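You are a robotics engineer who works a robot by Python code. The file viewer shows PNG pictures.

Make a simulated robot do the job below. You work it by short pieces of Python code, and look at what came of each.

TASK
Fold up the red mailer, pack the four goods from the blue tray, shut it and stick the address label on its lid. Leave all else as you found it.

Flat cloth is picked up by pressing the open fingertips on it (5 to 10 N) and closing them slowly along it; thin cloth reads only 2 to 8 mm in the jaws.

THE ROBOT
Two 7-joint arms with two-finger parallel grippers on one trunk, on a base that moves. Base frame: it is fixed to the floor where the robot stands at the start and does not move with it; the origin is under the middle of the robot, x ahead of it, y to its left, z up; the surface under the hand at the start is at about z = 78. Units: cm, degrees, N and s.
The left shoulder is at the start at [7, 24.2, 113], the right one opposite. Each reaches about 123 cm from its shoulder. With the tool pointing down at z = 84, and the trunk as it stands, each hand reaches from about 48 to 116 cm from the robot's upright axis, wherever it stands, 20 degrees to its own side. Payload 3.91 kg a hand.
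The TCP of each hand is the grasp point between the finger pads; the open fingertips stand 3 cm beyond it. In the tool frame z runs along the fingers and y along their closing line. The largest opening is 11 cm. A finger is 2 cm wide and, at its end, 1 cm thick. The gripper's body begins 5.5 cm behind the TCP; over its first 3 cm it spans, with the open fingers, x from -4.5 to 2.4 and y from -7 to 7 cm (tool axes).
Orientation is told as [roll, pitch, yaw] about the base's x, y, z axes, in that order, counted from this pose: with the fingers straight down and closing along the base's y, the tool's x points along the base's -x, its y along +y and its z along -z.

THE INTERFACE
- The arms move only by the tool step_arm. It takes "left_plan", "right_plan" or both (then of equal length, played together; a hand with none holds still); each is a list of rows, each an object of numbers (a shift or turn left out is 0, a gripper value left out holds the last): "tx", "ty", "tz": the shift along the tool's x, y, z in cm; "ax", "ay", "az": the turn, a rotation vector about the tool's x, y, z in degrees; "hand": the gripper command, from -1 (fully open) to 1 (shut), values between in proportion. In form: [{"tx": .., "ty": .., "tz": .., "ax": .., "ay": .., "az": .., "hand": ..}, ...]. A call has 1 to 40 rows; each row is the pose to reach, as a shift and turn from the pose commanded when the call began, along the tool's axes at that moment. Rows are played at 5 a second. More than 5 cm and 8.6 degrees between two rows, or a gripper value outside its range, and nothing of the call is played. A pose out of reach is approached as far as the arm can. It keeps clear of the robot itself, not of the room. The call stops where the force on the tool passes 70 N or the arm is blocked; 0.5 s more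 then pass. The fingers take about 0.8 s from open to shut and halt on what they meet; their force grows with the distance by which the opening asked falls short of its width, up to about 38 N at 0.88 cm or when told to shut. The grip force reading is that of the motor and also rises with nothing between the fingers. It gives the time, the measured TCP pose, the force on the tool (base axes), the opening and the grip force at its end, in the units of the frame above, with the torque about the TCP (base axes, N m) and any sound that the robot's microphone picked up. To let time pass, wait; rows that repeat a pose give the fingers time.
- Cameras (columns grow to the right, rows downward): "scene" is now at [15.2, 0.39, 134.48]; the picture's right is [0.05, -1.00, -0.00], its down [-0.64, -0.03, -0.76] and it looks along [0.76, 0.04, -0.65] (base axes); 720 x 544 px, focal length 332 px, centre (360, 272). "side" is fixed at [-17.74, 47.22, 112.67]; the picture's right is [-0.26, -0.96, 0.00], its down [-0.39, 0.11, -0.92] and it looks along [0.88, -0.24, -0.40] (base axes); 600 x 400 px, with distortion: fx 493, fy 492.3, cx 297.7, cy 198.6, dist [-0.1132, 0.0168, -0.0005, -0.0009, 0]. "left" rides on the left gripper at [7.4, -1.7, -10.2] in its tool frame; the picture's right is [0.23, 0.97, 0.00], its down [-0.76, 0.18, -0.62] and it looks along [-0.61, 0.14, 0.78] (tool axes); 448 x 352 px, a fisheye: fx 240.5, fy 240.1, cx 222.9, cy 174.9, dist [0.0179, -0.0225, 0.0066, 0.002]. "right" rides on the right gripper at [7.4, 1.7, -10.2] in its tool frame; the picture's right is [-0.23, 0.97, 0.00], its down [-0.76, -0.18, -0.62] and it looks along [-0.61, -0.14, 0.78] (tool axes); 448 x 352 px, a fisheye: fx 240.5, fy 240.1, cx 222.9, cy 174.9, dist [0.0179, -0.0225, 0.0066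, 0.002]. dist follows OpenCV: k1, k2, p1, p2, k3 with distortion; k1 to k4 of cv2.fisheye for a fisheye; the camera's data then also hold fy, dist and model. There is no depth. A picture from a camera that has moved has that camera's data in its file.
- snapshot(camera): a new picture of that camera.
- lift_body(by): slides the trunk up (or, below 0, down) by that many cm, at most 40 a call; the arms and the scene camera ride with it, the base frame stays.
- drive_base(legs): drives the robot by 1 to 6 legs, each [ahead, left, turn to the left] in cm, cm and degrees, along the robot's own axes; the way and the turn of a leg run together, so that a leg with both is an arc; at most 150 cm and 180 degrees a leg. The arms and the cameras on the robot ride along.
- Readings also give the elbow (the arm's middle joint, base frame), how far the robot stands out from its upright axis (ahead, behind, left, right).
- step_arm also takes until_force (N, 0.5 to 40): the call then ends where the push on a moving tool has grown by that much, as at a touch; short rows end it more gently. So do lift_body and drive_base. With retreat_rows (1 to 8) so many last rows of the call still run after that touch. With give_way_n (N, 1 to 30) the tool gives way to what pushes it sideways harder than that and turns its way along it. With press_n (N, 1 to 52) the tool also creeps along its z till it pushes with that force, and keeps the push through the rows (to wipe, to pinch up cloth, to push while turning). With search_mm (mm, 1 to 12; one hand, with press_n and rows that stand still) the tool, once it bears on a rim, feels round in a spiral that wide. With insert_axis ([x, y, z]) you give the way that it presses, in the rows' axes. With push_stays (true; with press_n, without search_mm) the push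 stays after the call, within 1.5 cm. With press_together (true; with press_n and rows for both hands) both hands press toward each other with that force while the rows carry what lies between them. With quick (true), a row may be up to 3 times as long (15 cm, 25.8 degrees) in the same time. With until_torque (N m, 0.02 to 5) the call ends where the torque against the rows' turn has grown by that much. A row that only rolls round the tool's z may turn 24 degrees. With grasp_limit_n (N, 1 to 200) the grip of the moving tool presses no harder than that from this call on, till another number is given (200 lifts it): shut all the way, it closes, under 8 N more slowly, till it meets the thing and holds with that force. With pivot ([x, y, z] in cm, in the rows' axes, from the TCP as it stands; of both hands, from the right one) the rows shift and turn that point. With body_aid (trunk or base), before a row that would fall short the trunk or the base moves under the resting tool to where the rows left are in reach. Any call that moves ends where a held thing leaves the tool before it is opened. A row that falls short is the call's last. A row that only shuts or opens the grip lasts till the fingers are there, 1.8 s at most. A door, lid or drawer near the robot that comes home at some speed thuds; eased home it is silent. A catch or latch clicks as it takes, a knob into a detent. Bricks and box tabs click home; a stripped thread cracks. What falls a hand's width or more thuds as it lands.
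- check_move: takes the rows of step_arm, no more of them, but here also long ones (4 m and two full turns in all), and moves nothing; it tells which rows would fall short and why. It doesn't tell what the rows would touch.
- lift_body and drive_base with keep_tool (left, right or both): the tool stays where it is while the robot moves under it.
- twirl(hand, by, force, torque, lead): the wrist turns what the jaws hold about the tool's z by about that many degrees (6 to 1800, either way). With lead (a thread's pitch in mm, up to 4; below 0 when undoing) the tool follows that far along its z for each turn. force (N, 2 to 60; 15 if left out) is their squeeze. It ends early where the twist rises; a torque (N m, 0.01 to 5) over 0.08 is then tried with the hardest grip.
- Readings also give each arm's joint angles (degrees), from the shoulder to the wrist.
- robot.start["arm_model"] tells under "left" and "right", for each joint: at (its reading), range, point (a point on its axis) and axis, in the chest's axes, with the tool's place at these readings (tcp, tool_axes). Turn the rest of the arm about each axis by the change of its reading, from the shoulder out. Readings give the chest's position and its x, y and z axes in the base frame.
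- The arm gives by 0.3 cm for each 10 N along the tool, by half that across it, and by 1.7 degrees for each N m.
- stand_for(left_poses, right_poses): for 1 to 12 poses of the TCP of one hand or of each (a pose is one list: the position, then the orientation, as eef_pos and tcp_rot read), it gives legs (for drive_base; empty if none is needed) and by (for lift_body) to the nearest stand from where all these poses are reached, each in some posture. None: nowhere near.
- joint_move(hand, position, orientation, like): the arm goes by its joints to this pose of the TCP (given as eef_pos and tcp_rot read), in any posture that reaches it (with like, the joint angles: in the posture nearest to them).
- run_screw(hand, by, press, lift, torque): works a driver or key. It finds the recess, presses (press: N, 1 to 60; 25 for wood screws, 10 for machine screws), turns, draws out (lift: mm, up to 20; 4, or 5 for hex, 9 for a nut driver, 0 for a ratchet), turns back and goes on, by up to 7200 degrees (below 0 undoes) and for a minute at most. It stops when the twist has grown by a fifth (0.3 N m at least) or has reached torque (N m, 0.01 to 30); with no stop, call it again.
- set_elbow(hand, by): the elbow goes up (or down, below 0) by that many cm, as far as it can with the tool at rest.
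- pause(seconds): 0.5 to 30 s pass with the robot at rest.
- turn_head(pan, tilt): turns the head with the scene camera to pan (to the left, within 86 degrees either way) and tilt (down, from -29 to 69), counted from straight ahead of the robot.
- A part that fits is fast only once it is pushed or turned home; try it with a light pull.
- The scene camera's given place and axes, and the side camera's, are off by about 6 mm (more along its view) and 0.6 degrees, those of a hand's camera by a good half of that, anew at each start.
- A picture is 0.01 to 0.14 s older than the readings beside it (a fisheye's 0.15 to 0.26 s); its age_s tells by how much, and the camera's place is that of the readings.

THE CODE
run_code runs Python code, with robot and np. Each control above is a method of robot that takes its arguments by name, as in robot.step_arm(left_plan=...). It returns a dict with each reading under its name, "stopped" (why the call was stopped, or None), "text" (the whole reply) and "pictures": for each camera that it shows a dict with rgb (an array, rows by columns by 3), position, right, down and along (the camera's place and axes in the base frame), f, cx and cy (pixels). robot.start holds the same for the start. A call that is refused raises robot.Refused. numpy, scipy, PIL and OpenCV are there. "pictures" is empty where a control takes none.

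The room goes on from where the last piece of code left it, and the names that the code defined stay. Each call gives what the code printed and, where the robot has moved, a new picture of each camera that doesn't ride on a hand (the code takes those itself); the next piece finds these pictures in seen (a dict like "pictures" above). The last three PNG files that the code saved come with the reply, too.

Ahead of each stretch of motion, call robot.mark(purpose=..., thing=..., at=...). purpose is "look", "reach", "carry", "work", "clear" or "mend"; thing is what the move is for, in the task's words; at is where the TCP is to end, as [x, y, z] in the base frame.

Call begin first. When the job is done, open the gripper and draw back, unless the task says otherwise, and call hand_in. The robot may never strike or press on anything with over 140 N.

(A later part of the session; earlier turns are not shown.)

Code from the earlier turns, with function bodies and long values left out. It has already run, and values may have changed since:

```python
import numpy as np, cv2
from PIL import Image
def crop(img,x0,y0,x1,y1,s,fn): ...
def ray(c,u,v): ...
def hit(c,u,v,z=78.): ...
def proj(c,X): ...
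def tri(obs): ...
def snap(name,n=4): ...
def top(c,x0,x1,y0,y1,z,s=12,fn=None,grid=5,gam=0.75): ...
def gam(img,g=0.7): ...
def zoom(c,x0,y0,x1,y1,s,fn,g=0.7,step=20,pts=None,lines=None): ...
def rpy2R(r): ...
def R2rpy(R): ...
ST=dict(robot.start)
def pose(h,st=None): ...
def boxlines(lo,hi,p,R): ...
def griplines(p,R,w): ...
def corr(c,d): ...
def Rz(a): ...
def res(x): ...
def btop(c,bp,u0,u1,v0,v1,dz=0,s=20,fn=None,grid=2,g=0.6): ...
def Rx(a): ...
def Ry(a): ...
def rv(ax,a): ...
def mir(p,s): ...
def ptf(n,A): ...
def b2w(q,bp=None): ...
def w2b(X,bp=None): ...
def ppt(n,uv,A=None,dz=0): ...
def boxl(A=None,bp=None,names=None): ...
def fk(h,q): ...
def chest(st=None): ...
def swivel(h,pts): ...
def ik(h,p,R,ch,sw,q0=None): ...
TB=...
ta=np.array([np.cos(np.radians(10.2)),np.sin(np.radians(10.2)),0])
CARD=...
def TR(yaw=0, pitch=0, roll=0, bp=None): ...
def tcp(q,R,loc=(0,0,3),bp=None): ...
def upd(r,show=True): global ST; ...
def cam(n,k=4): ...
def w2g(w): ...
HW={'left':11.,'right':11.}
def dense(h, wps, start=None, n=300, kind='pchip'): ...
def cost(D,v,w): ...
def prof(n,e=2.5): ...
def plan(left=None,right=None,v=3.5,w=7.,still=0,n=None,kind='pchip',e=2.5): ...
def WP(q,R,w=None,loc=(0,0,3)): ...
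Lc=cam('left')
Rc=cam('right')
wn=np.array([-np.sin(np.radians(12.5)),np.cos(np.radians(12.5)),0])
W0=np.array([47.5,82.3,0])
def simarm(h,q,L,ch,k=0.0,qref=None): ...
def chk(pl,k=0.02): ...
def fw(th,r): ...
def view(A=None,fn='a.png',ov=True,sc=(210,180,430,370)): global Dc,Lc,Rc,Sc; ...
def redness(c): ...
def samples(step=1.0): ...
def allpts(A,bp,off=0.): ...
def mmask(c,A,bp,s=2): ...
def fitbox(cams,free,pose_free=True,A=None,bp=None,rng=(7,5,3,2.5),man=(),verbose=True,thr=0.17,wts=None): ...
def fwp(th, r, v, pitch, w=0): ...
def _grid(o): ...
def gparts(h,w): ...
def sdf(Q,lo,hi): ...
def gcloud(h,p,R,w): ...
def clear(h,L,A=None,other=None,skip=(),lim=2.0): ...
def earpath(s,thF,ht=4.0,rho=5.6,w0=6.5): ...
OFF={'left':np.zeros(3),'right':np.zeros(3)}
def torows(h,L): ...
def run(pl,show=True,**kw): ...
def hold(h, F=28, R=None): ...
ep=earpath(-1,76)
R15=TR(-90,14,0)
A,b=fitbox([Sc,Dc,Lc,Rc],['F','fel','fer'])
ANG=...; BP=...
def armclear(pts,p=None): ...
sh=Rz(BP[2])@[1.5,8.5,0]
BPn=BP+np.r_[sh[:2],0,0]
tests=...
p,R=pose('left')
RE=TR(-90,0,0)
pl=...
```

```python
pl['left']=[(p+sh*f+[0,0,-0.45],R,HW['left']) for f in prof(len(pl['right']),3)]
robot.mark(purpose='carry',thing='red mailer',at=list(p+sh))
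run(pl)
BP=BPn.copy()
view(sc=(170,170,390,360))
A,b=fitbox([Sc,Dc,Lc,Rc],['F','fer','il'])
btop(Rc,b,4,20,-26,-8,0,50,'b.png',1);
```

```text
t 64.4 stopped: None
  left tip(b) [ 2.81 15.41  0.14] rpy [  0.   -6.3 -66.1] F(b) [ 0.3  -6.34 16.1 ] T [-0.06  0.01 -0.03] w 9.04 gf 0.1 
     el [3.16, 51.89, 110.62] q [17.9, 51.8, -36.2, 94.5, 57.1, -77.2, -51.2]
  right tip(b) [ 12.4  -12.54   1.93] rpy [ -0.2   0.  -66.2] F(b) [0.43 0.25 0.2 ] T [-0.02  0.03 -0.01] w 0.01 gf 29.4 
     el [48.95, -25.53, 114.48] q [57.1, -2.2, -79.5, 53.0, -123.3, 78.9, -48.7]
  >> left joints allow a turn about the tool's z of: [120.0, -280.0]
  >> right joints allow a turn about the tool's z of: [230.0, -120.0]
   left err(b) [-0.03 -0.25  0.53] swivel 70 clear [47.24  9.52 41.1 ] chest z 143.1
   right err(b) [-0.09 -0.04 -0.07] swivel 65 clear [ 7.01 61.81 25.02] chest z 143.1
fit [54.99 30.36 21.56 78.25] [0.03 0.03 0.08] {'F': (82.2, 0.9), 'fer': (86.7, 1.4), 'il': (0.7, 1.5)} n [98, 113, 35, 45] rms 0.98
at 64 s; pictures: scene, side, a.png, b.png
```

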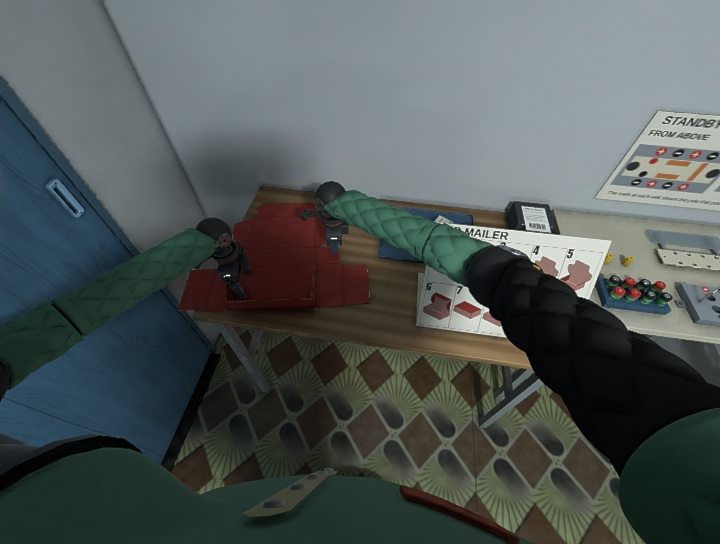

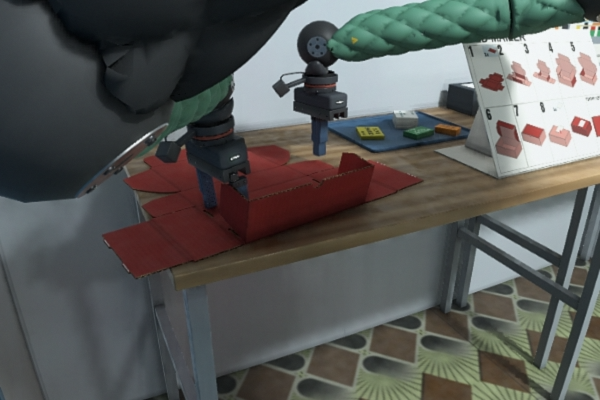

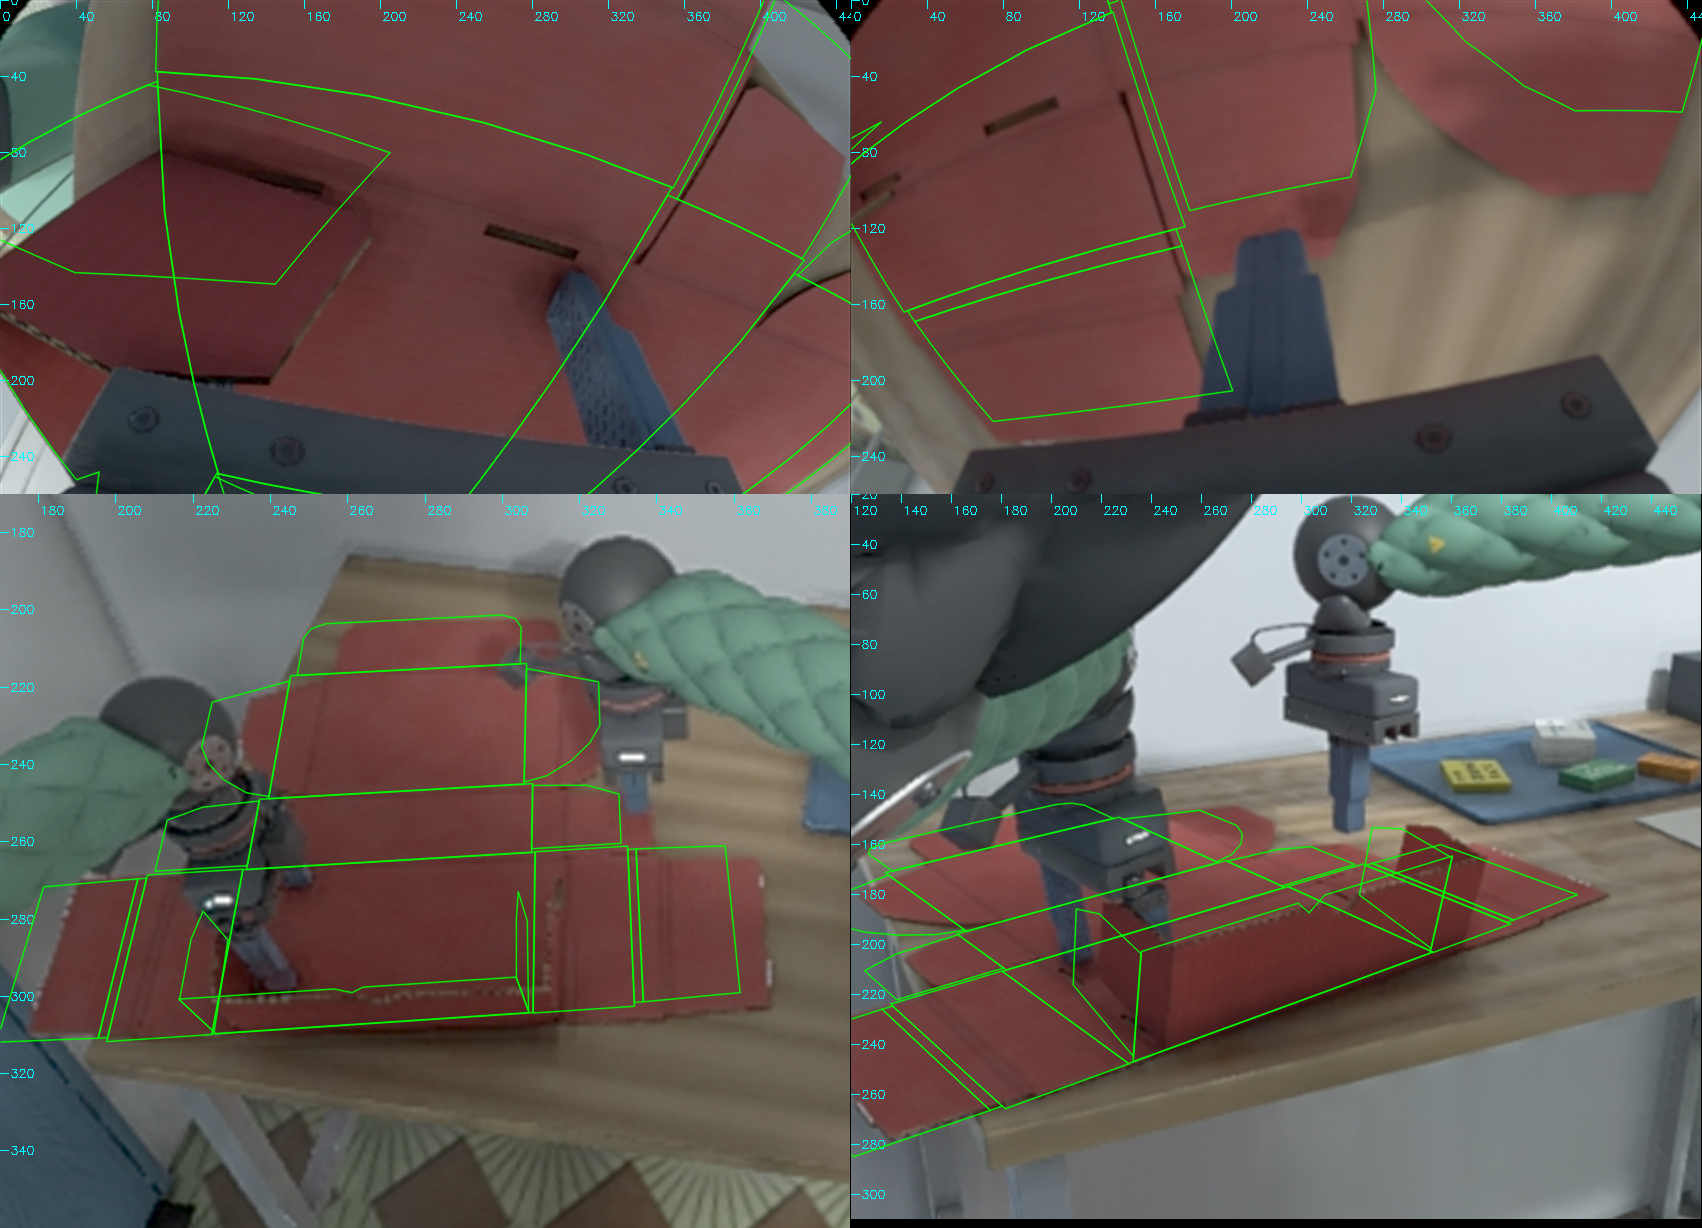

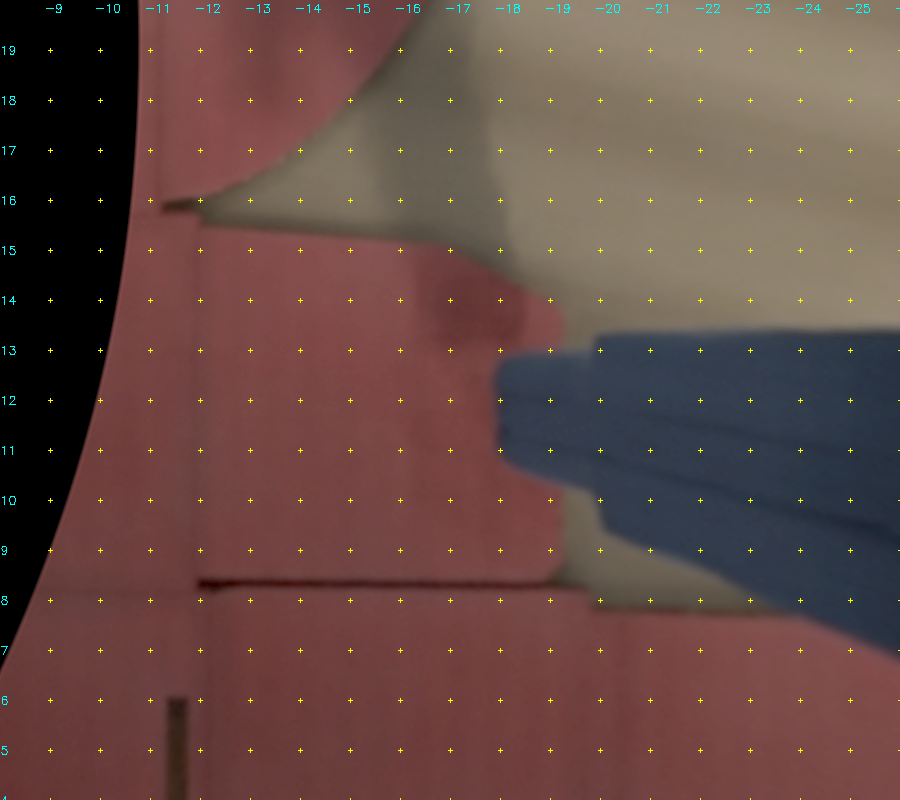

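```python
ANG,BP=A,b;ANG['il']=0;ANG['F']=79;ANG['fer']=89
print('table corners in box frame',w2b(TB['FL']),w2b(TB['BL']))
robot.mark(purpose='work',thing='red mailer base',at=list(pose('left')[0]))
Rt=pose('left')[1];upd(robot.step_arm(left_plan=[{}]*2,press_n=30,push_stays=True,insert_axis=[round(float(a),4) for a in Rt.T@[0,0,-1.]]),False);OFF['left']=np.array([0,0,-1.05])
RE=TR(-90,0,-1.5)
robot.mark(purpose='reach',thing='red mailer right back ear',at=list(tcp((11,-19.3,0),RE,(1,0,3))))
pl=plan(right=[WP((11,-19.75,1.0),RE,0,(1,0,3)),WP((11,-19.75,-0.5),RE,0,(1,0,3))],v=0.3,e=1)
r=run(pl,until_force=3)
Rc=cam('right');zoom(Rc,140,60,320,200,6,'a.png',0.6,10,lines=boxl());
```

```text
table corners in box frame [-9.07 23.55 -0.25] [48.96 11.62 -0.25]
t 69.0 stopped: stopped in row 16 (right hand): the force on the tool changed by as much as was asked; the commanded pose now lies on the row's line, as far along as the tool got
  left tip(b) [1.51 9.4  0.12] rpy [  0.   -6.1 -66.2] F(b) [-4.79 -4.77 30.8 ] T [ 0.06  0.08 -0.03] w 9.04 gf 0.0 
     el [3.48, 51.66, 110.43] q [18.1, 51.6, -36.4, 94.0, 56.9, -77.3, -51.4]
  right tip(b) [ 11.02 -20.63  -0.33] rpy [ -0.1  -1.7 -68.5] F(b) [-0.23  0.52  0.4 ] T [ 0.03  0.01 -0.03] w 0.01 gf 29.9 
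     el [48.42, -26.99, 112.94] q [55.5, -0.6, -79.6, 53.7, -125.5, 78.7, -46.5]
  >> right joints allow a turn about the tool's z of: [230.0, -130.0]
  >> stopped in row 16 (right hand): the force on the tool changed by as much as was asked; the commanded pose now lies on the row's line, as far along as the tool got
   right err(b) [0.03 0.13 0.14] swivel 65 clear [ 5.8  64.15 25.64] chest z 143.16
at 69 s; pictures: scene, side, a.png
```

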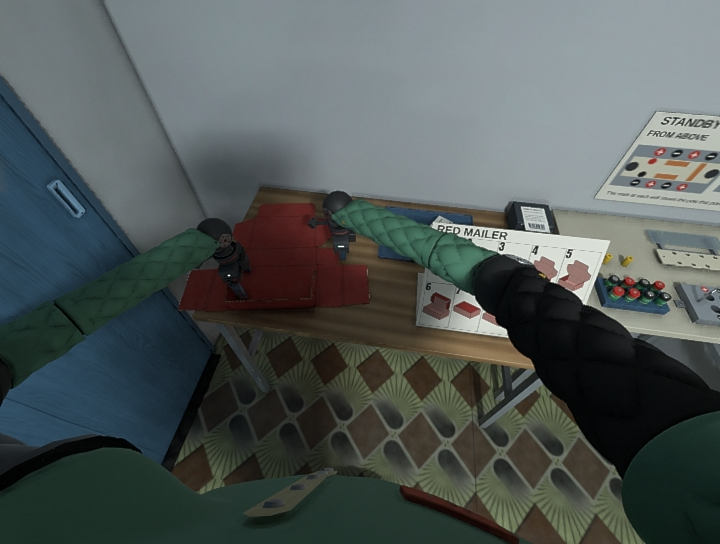

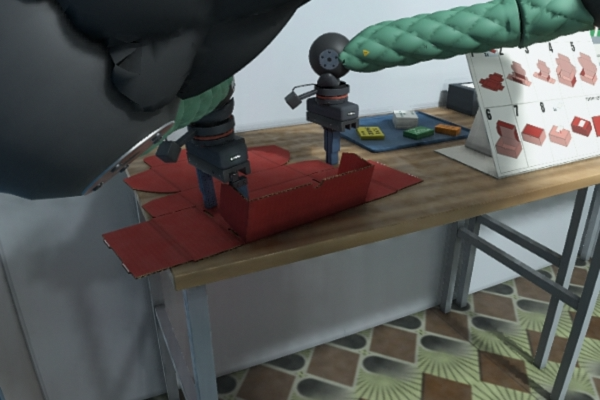

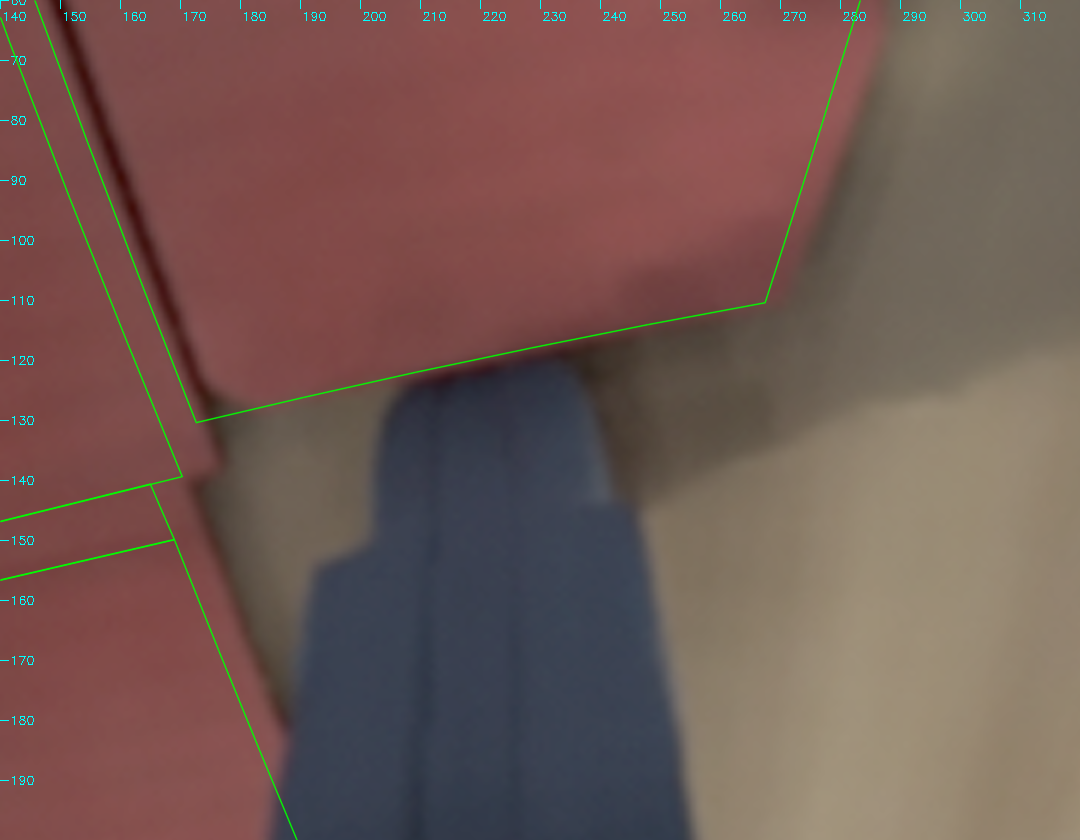

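```python
def axis(h,d): return [round(float(a),4) for a in pose(h)[1].T@(Rz(BP[2])@np.asarray(d,float))]
robot.mark(purpose='work',thing='red mailer right back ear',at=list(tcp((11,-16.5,5.5),RE,(1,0,3))))
r=upd(robot.step_arm(right_plan=[{'tz':0.03}]*5,press_n=4,push_stays=True,insert_axis=axis('right',(0,1,0))))
def loc(h,l): 
    p,R=pose(h);return w2b(p+R@np.asarray(l,float))
print(loc('right',(1,0,3)))
```

```text
t 70.3 stopped: None
  left tip(b) [1.51 9.41 0.12] rpy [  0.   -6.  -66.2] F(b) [-4.93 -2.68 29.7 ] T [ 0.12  0.09 -0.06] w 9.04 gf 0.0 
     el [3.48, 51.66, 110.43] q [18.1, 51.6, -36.4, 94.0, 56.9, -77.3, -51.4]
  right tip(b) [ 10.98 -20.37  -0.26] rpy [ -0.2  -2.  -68.6] F(b) [-0.46 -4.44  1.3 ] T [-0.14  0.03 -0.01] w 0.01 gf 29.1 
     el [48.31, -26.73, 113.03] q [55.6, -1.0, -79.8, 53.4, -125.5, 78.8, -46.4]
  >> right joints allow a turn about the tool's z of: [230.0, -130.0]
[ 10.99 -19.37  -0.29]
at 70 s; pictures: scene, side
```

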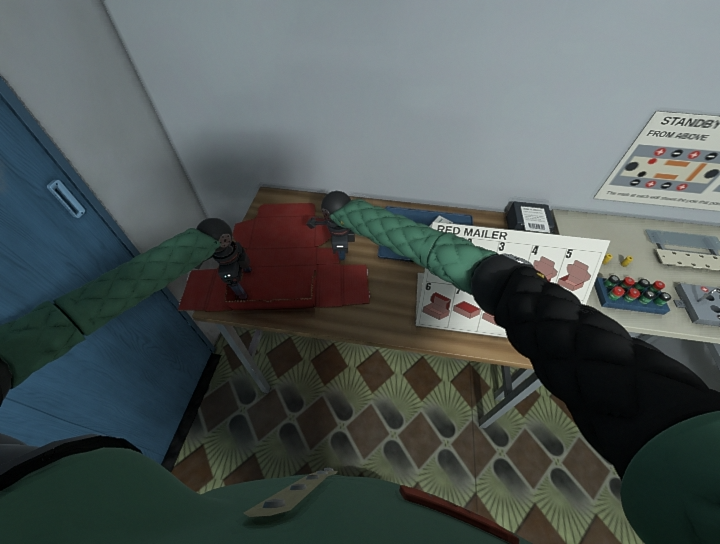

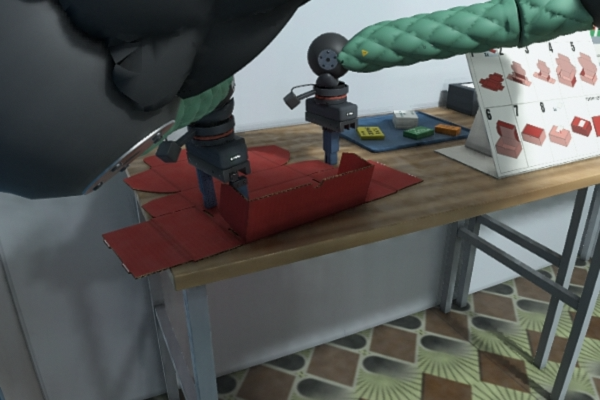

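```python
def relrows(h,ds):
    R0=pose(h)[1];return [dict(zip(('tx','ty','tz'),[round(float(x),3) for x in R0.T@(Rz(BP[2])@np.asarray(d,float))])) for d in ds]
th=np.radians(50*prof(14,3))
ds=[(0,7.6*(1-np.cos(t))-0.12*np.sin(t),7.6*np.sin(t)) for t in th]
r=upd(robot.step_arm(right_plan=relrows('right',ds),press_n=4,insert_axis=axis('right',(0,1,0))))
print(loc('right',(1,0,3)))
view(ov=False,sc=(170,170,390,360))
```

```text
t 73.7 stopped: None
  left tip(b) [1.53 9.41 0.12] rpy [  0.   -6.  -66.1] F(b) [-5.37 -4.33 30.2 ] T [0.06 0.08 0.02] w 9.04 gf 0.0 
     el [3.48, 51.66, 110.43] q [18.1, 51.6, -36.4, 94.0, 56.9, -77.3, -51.4]
  right tip(b) [ 10.92 -16.39   5.61] rpy [ -0.1  -1.6 -68.6] F(b) [ 0.48 -0.41  1.9 ] T [-0.03  0.   -0.02] w 0.01 gf 29.1 
     el [49.4, -25.24, 115.08] q [58.1, -2.2, -79.4, 57.3, -124.3, 83.1, -42.7]
  >> right joints allow a turn about the tool's z of: [230.0, -130.0]
[ 10.92 -15.39   5.58]
at 74 s; pictures: scene, side, a.png
```

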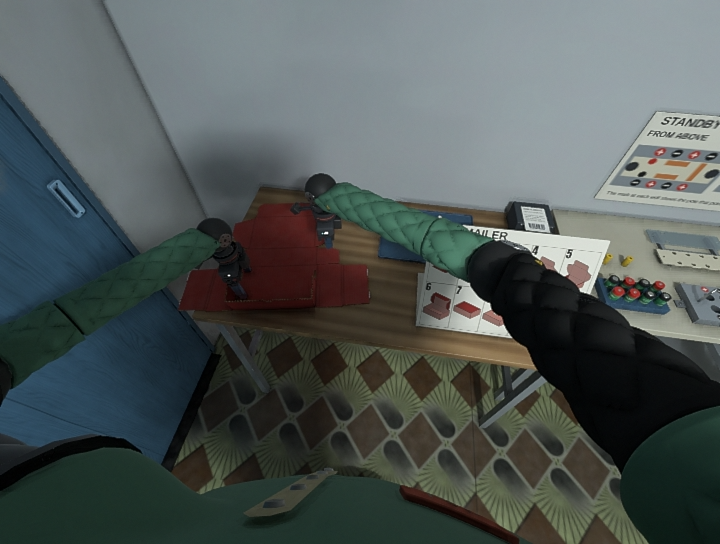

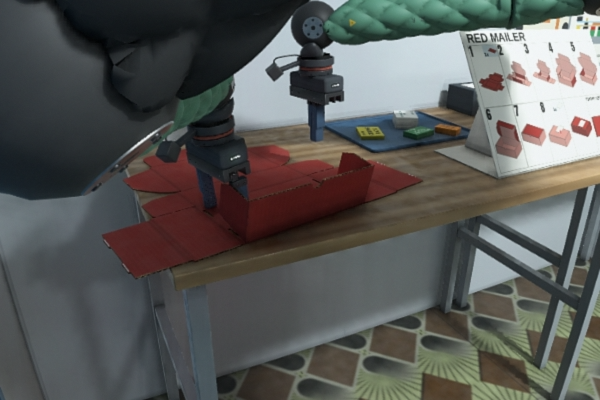

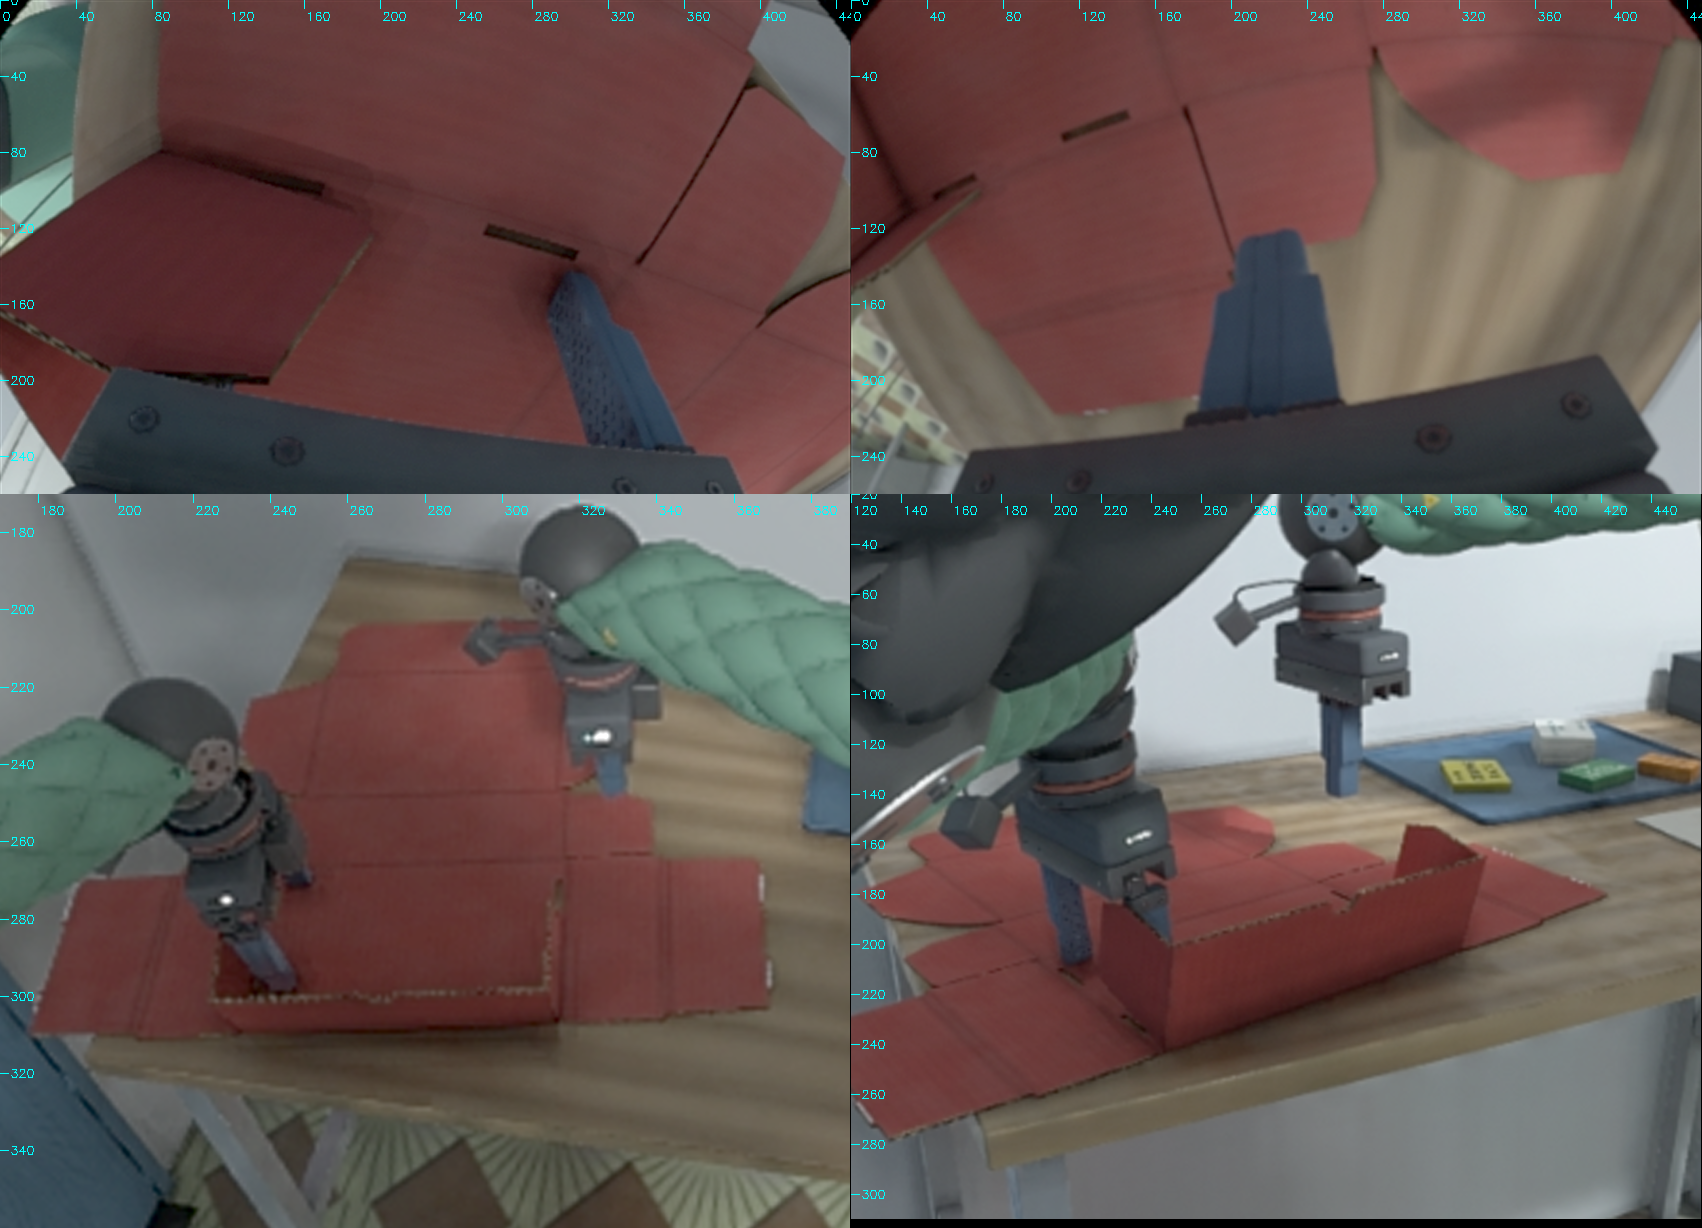

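```python
A,b=fitbox([Sc,Dc,Rc],['ber','F','fer'],A={**ANG,'ber':3})
a1=zoom(Dc,260,140,380,190,10,None,0.7,10,lines=boxl(names=['ber','B','dr','or']))
a2=zoom(Rc,150,20,330,170,6.667,None,0.6,10,lines=boxl(names=['ber','B','dr','or']))
Image.fromarray(np.vstack([a1[:,:1200],a2[:,:1200]])).save('a.png')
```

```text
fit [54.94 30.46 21.53 78.25] [0.03 0.04 0.08] {'ber': (1.1, 0.5), 'F': (79.7, 1.2), 'fer': (89.4, 0.6)} n [89, 108, 57] rms 1.05
at 74 s; pictures: a.png
```

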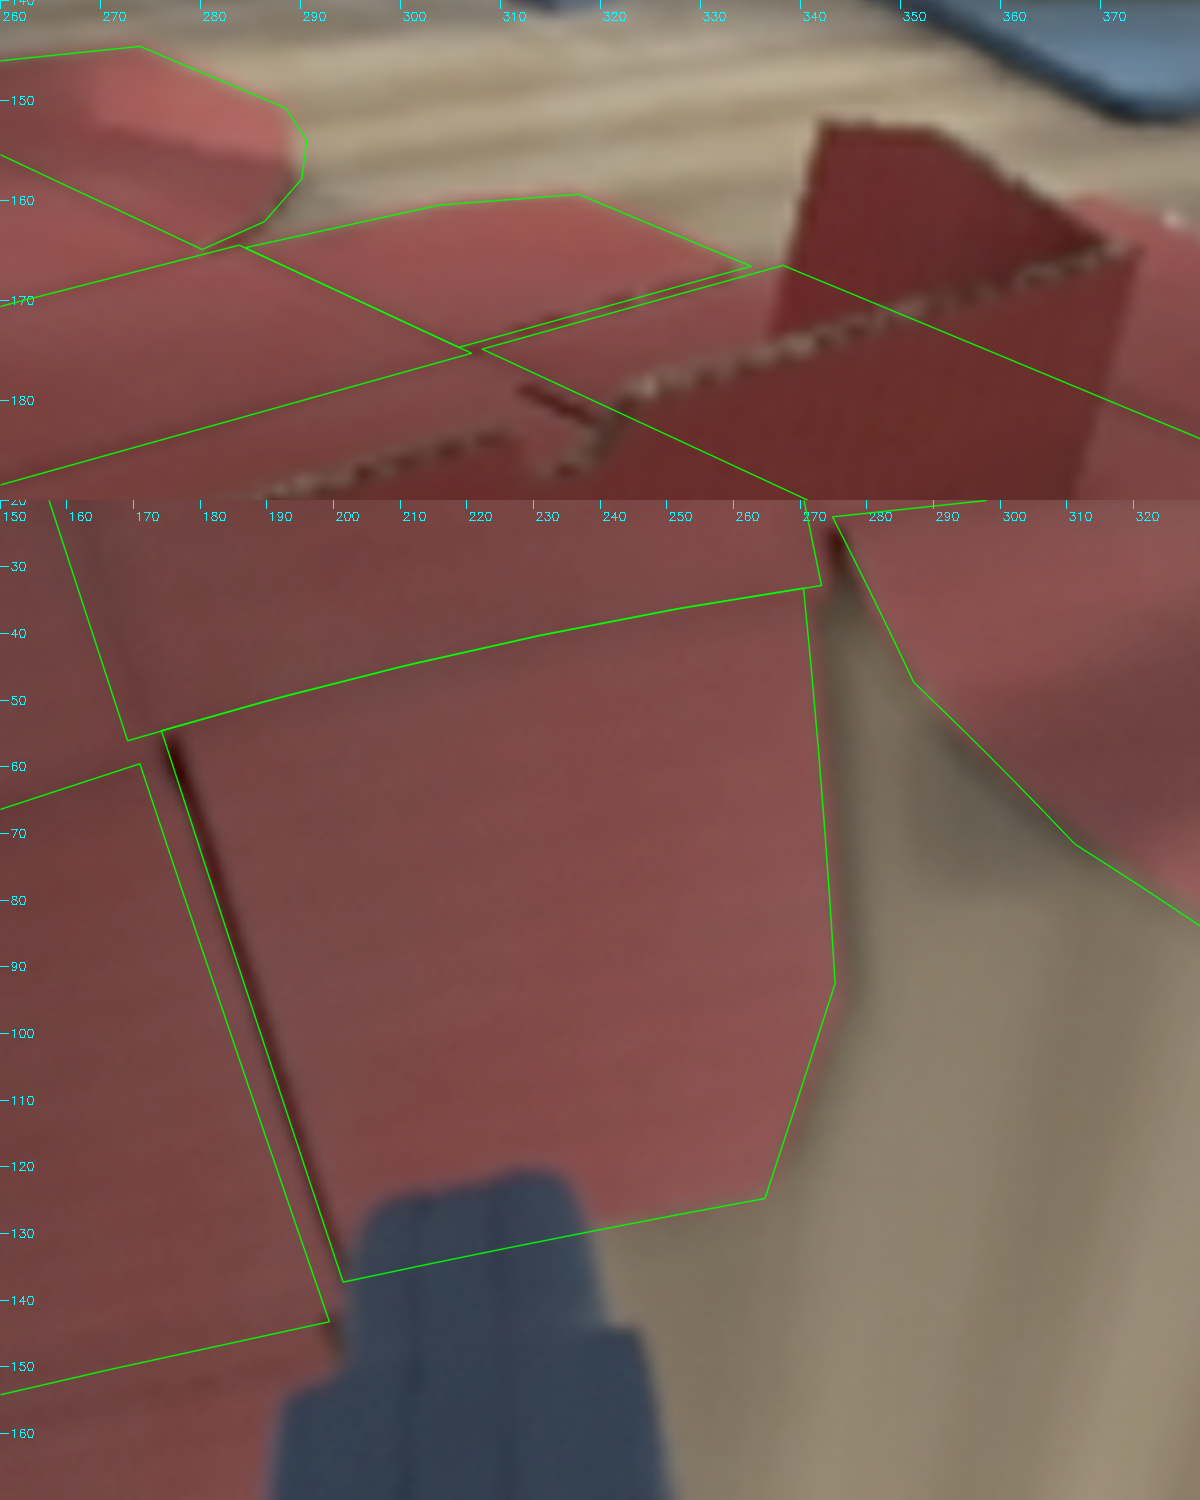

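```python
BP=b;ANG['F']=79.5
RE=TR(0,0,3);LP=(0,-5.5,3)
robot.mark(purpose='mend',thing='red mailer right back ear',at=list(tcp((11,-19.4,-0.2),RE,LP)))
pl=plan(right=[WP((11.5,-15,4.5),TR(-45,0,2),6),WP((11,-19.85,1.6),RE,11,LP),WP((11,-19.8,0.5),RE,11,LP)],v=2,w=8.2,e=1.5)
clear('right',pl['right']);
run(pl)
r=run(plan(right=[WP((11,-19.8,-0.6),RE,11,LP)],v=0.25,e=1),until_force=4)
print(loc('right',LP),loc('right',(0,6,3)))
Rc=cam('right');zoom(Rc,60,80,400,220,4,'a.png',0.6,10,lines=boxl());
```

```text
right 14 near: {('f+', 'B'): (1.08, 13), ('f-', 'ber'): (0.74, 13), ('low', 'z'): (0.45, 13)}
t 76.8 stopped: None
  left tip(b) [1.54 9.31 0.12] rpy [  0.   -6.  -66.2] F(b) [-3.3  -4.29 29.6 ] T [ 0.08  0.14 -0.04] w 9.04 gf 0.1 
     el [3.48, 51.66, 110.43] q [18.1, 51.6, -36.4, 94.1, 56.9, -77.3, -51.3]
  right tip(b) [ 10.97 -14.42   0.68] rpy [ 3.1 -0.1 21.7] F(b) [-0.5  -0.99 -0.6 ] T [-0.04  0.01  0.02] w 11.01 gf 0.2 
     el [49.59, -23.68, 116.71] q [60.2, -4.0, -88.9, 51.4, -113.9, 71.7, -133.9]
  >> right joints allow a turn about the tool's z of: [320.0, -40.0]
   right err(b) [-0.03 -0.12 -0.1 ] swivel 74 clear [ 8.68 58.76 26.82] chest z 143.18
t 78.5 stopped: stopped in row 6 (right hand): the force on the tool changed by as much as was asked; the commanded pose now lies on the row's line, as far along as the tool got
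  left tip(b) [1.54 9.31 0.12] rpy [  0.   -6.  -66.2] F(b) [-4.47 -4.25 30.2 ] T [ 0.11  0.13 -0.04] w 9.04 gf 0.0 
     el [3.48, 51.66, 110.43] q [18.1, 51.6, -36.4, 94.1, 56.9, -77.3, -51.3]
  right tip(b) [ 11.13 -14.35   0.14] rpy [ 3.1  0.  21.2] F(b) [ 0.45 -0.5   0.1 ] T [-0.02 -0.    0.  ] w 11.01 gf 0.0 
     el [49.15, -23.08, 116.67] q [60.0, -4.4, -89.0, 50.3, -113.8, 71.3, -133.8]
  >> right joints allow a turn about the tool's z of: [320.0, -30.0]
  >> stopped in row 6 (right hand): the force on the tool changed by as much as was asked; the commanded pose now lies on the row's line, as far along as the tool got
   right err(b) [ 0.13 -0.05  0.46] swivel 74 clear [ 8.66 58.72 26.66] chest z 143.17
[ 11.1  -19.85  -0.15] [11.17 -8.36  0.47]
at 78 s; pictures: scene, side, a.png
```

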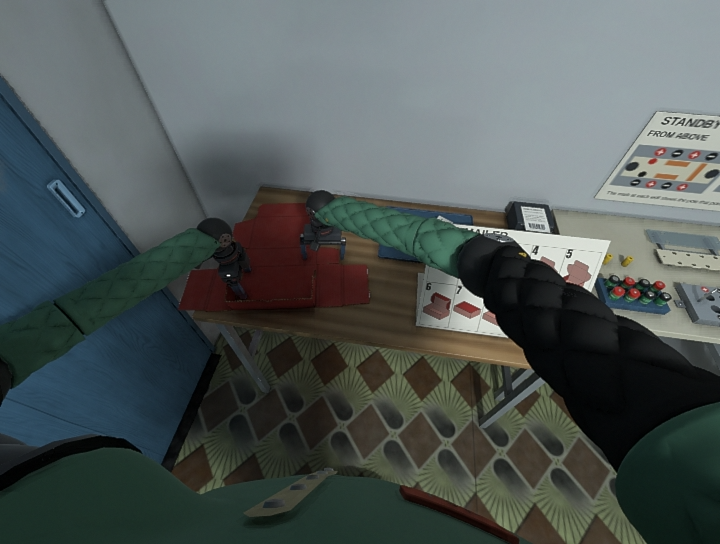

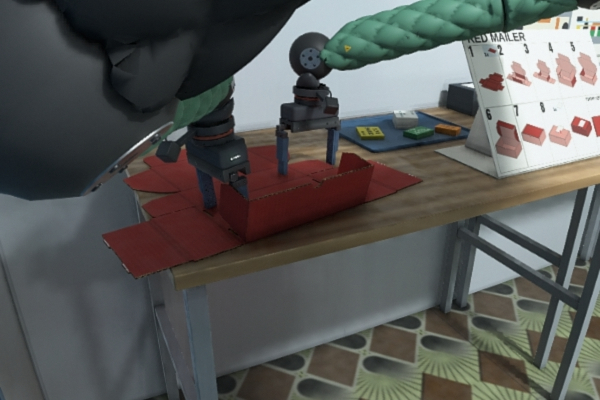

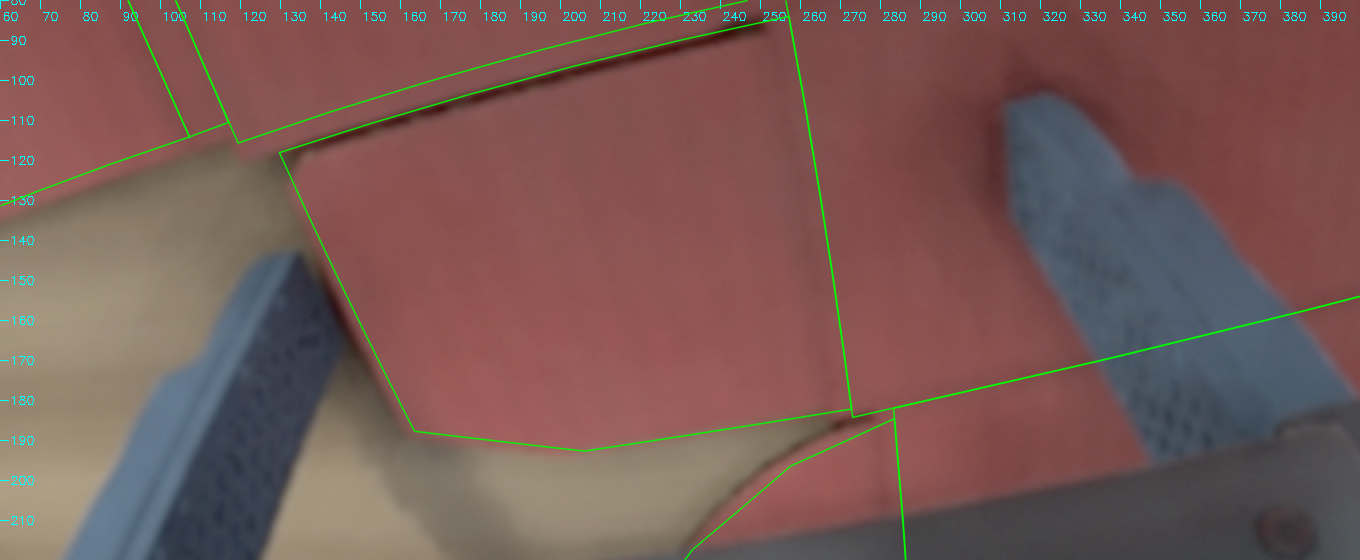

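```python
robot.mark(purpose='work',thing='red mailer right back ear',at=list(tcp((11,-17,5.3),RE,LP)))
upd(robot.step_arm(left_plan=[{}]*2,press_n=40,push_stays=True,insert_axis=axis('left',(0,0,-1))),False);OFF['left']=np.array([0,0,-1.45])
th=np.radians(45*prof(10,2.5))
ds=[(0,0.15,-0.15),(0,0.35,-0.18)]+[(0,0.45,-0.18)]*4+[(0,0.45+7.6*(1-np.cos(t))+0.08*min(1,(i+1)/2),-0.18+7.6*np.sin(t)) for i,t in enumerate(th)]
r=upd(robot.step_arm(right_plan=relrows('right',ds),press_n=9,insert_axis=axis('right',(0,1,0))))
print(loc('right',LP))
view(ov=False,sc=(170,170,390,360))
```

```text
t 82.8 stopped: None
  left tip(b) [1.66 9.46 0.21] rpy [  0.   -5.9 -66. ] F(b) [-8.45 -3.44 39.3 ] T [0.22 0.15 0.11] w 9.04 gf 0.1 
     el [3.79, 51.66, 110.43] q [18.2, 51.5, -36.5, 93.8, 56.8, -77.4, -51.3]
  right tip(b) [ 11.06 -11.73   5.35] rpy [ 3.1  0.  21.1] F(b) [-0.34  0.24  0.4 ] T [-0.    0.02  0.  ] w 11.01 gf 0.1 
     el [50.58, -22.38, 118.56] q [62.6, -4.8, -88.6, 53.9, -112.7, 74.6, -130.7]
  >> right joints allow a turn about the tool's z of: [320.0, -40.0]
[ 11.02 -17.23   5.06]
at 83 s; pictures: scene, side, a.png
```

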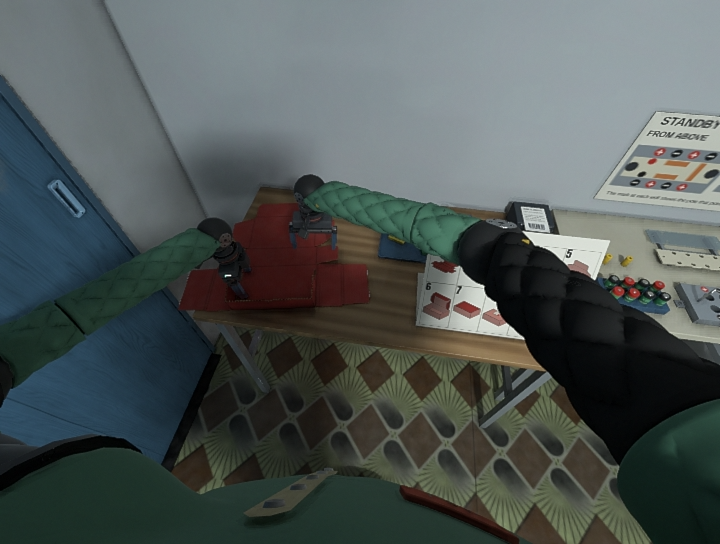

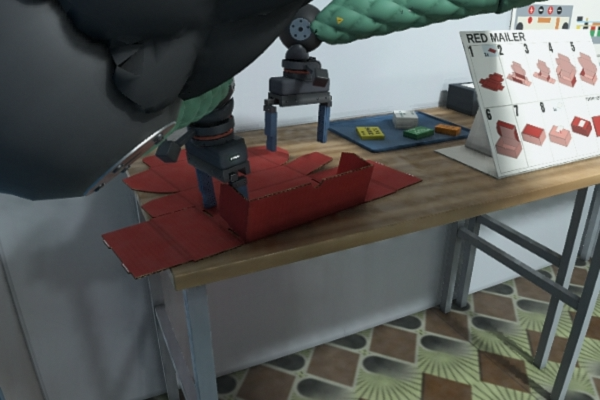

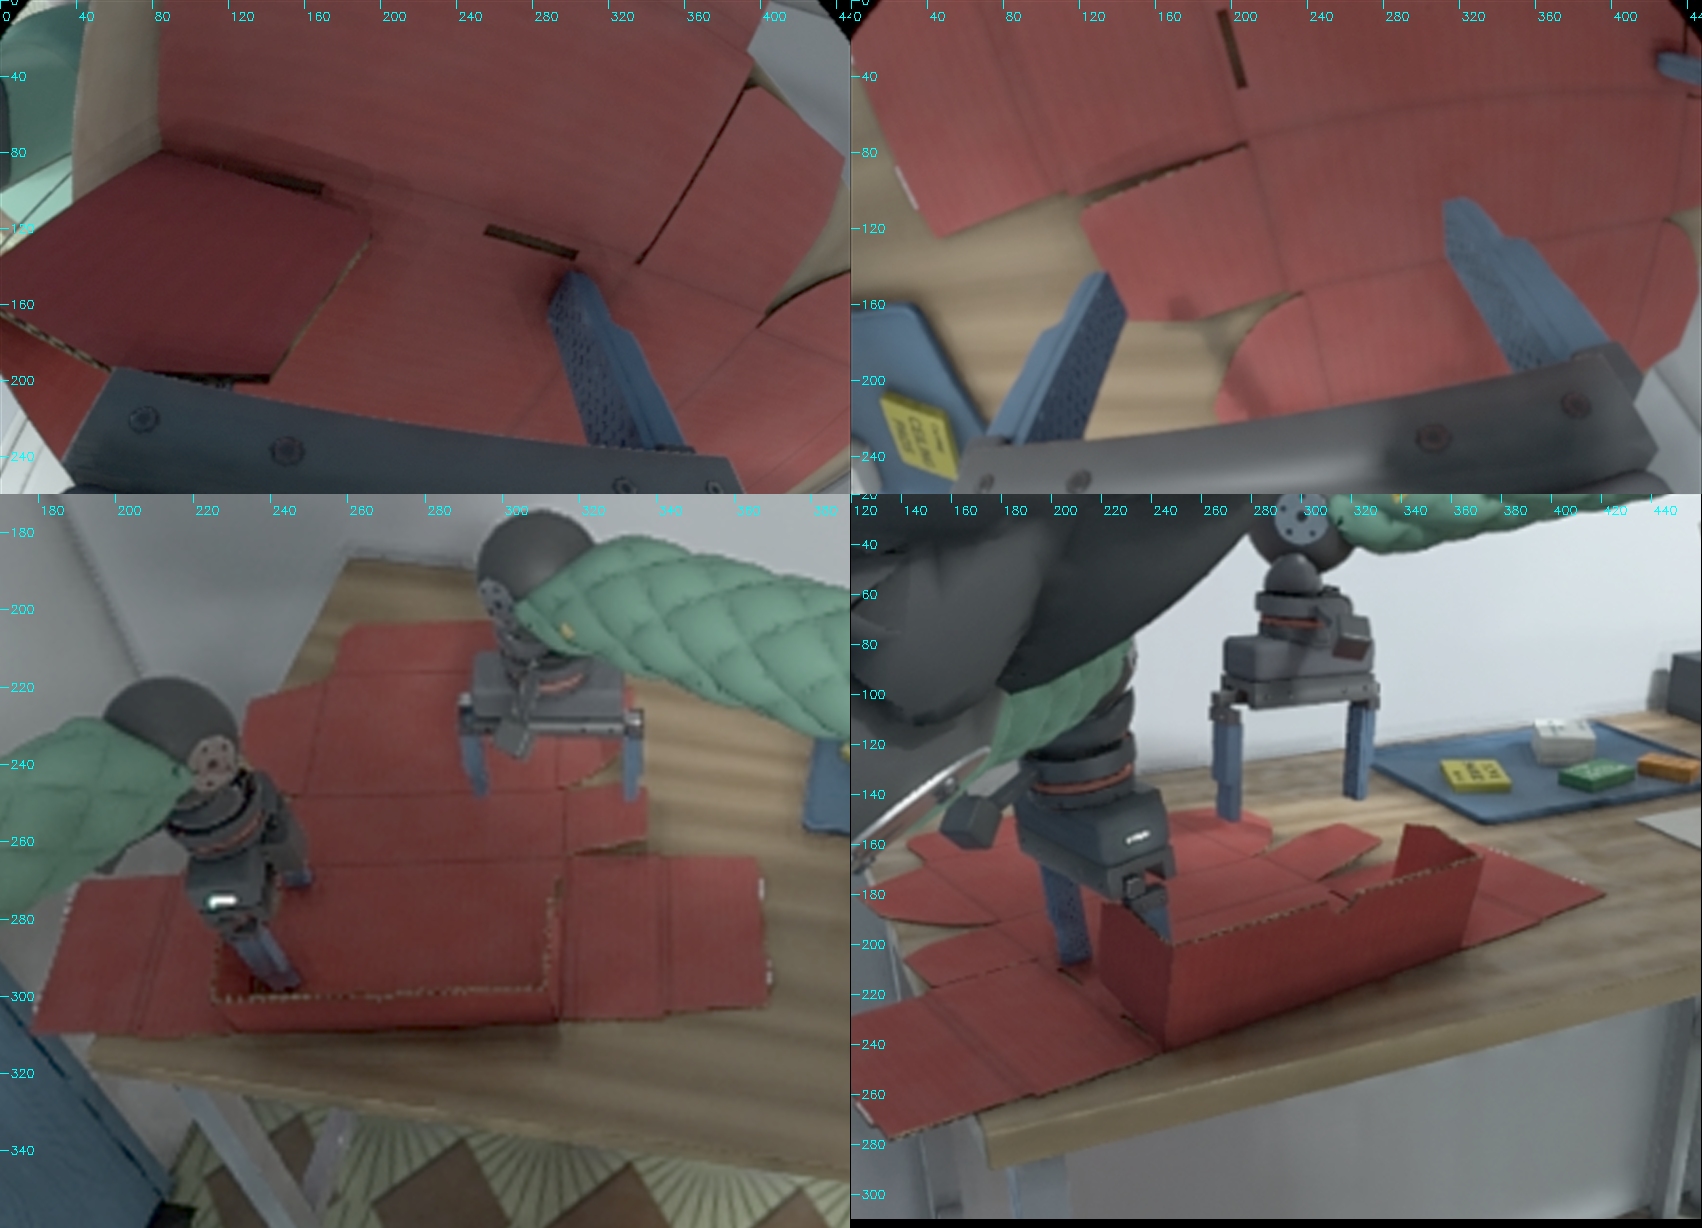

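```python
ANG,BP=fitbox([Sc,Dc,Rc],['ber'],A={**ANG,'ber':15})
def padWP(s,u,v,z,al,w,pitch=0):
    # outer finger's pad edge at (u,v,z); s=+1 left side, -1 right side; al = tilt toward the middle
    return WP((u,v,z),TR(0,pitch,-s*al),w,(0,s*w/2,3))
def overpath(s,u,a0,al0=25,w0=9,z0=-0.05):
    out=[]
    for th,al,w in [(a0,al0,w0),(a0+10,al0,w0),(38,al0,w0-.5),(55,al0,w0-1.5)]:
        t=np.radians(th);a=np.radians(al)
        out.append(padWP(s,u,s*(11.75+7.55*np.cos(t)-1.5*np.sin(a)),z0+7.55*np.sin(t)-1.5*np.cos(a),al,w))
    for th,al,w in [(75,23,6),(100,20,4.8),(125,17,3.8),(148,14,3),(167,12,3)]:
        t=np.radians(th);out.append(padWP(s,u,s*(11.75+6*np.cos(t)+.15*np.sin(t)),z0+6*np.sin(t)-.15*np.cos(t),al,w))
    return out
op=overpath(-1,11.2,ANG['ber']+1)
pl=plan(right=[padWP(-1,11.2,-19.8,4.0,12,10),padWP(-1,11.2,-20.1,1.4,23,9),padWP(-1,11.2,-19.3,0.4,25,9)]+op,v=1.2,w=6,still=2)
clear('right',pl['right'],skip=('ber',),lim=2.5);chk(pl)
for x in op: print(w2b(x[0]+x[1]@[0,-x[2]/2,3]))
```

```text
fit [54.95 30.43 21.89 78.25] [0.03 0.03 0.08] {'ber': (14.4, 0.5)} n [96, 118, 37] rms 1.18
right 25 near: {('low', 'z'): (0.0, 7), ('f-', 'or'): (2.25, 7), ('f-', 'B'): (1.25, 24), ('f+', 'B'): (2.08, 22)}
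{'right': 25} every row is in reach
   right clear card/leftwall/backwall [ 2.63 50.51 25.19] q [  63.  -12.  -96.   41.  -98.   62. -138.] max|j6| 74.0 sw 81.0
[ 11.2  -18.4    0.59]
[ 11.2  -17.94   1.83]
[ 11.2  -17.07   3.24]
[ 11.2  -15.45   4.78]
[ 11.2  -13.45   5.71]
[ 11.2  -10.86   5.88]
[11.2  -8.43  4.95]
[11.2  -6.74  3.26]
[11.2  -5.94  1.45]
at 83 s; pictures: scene, side
```

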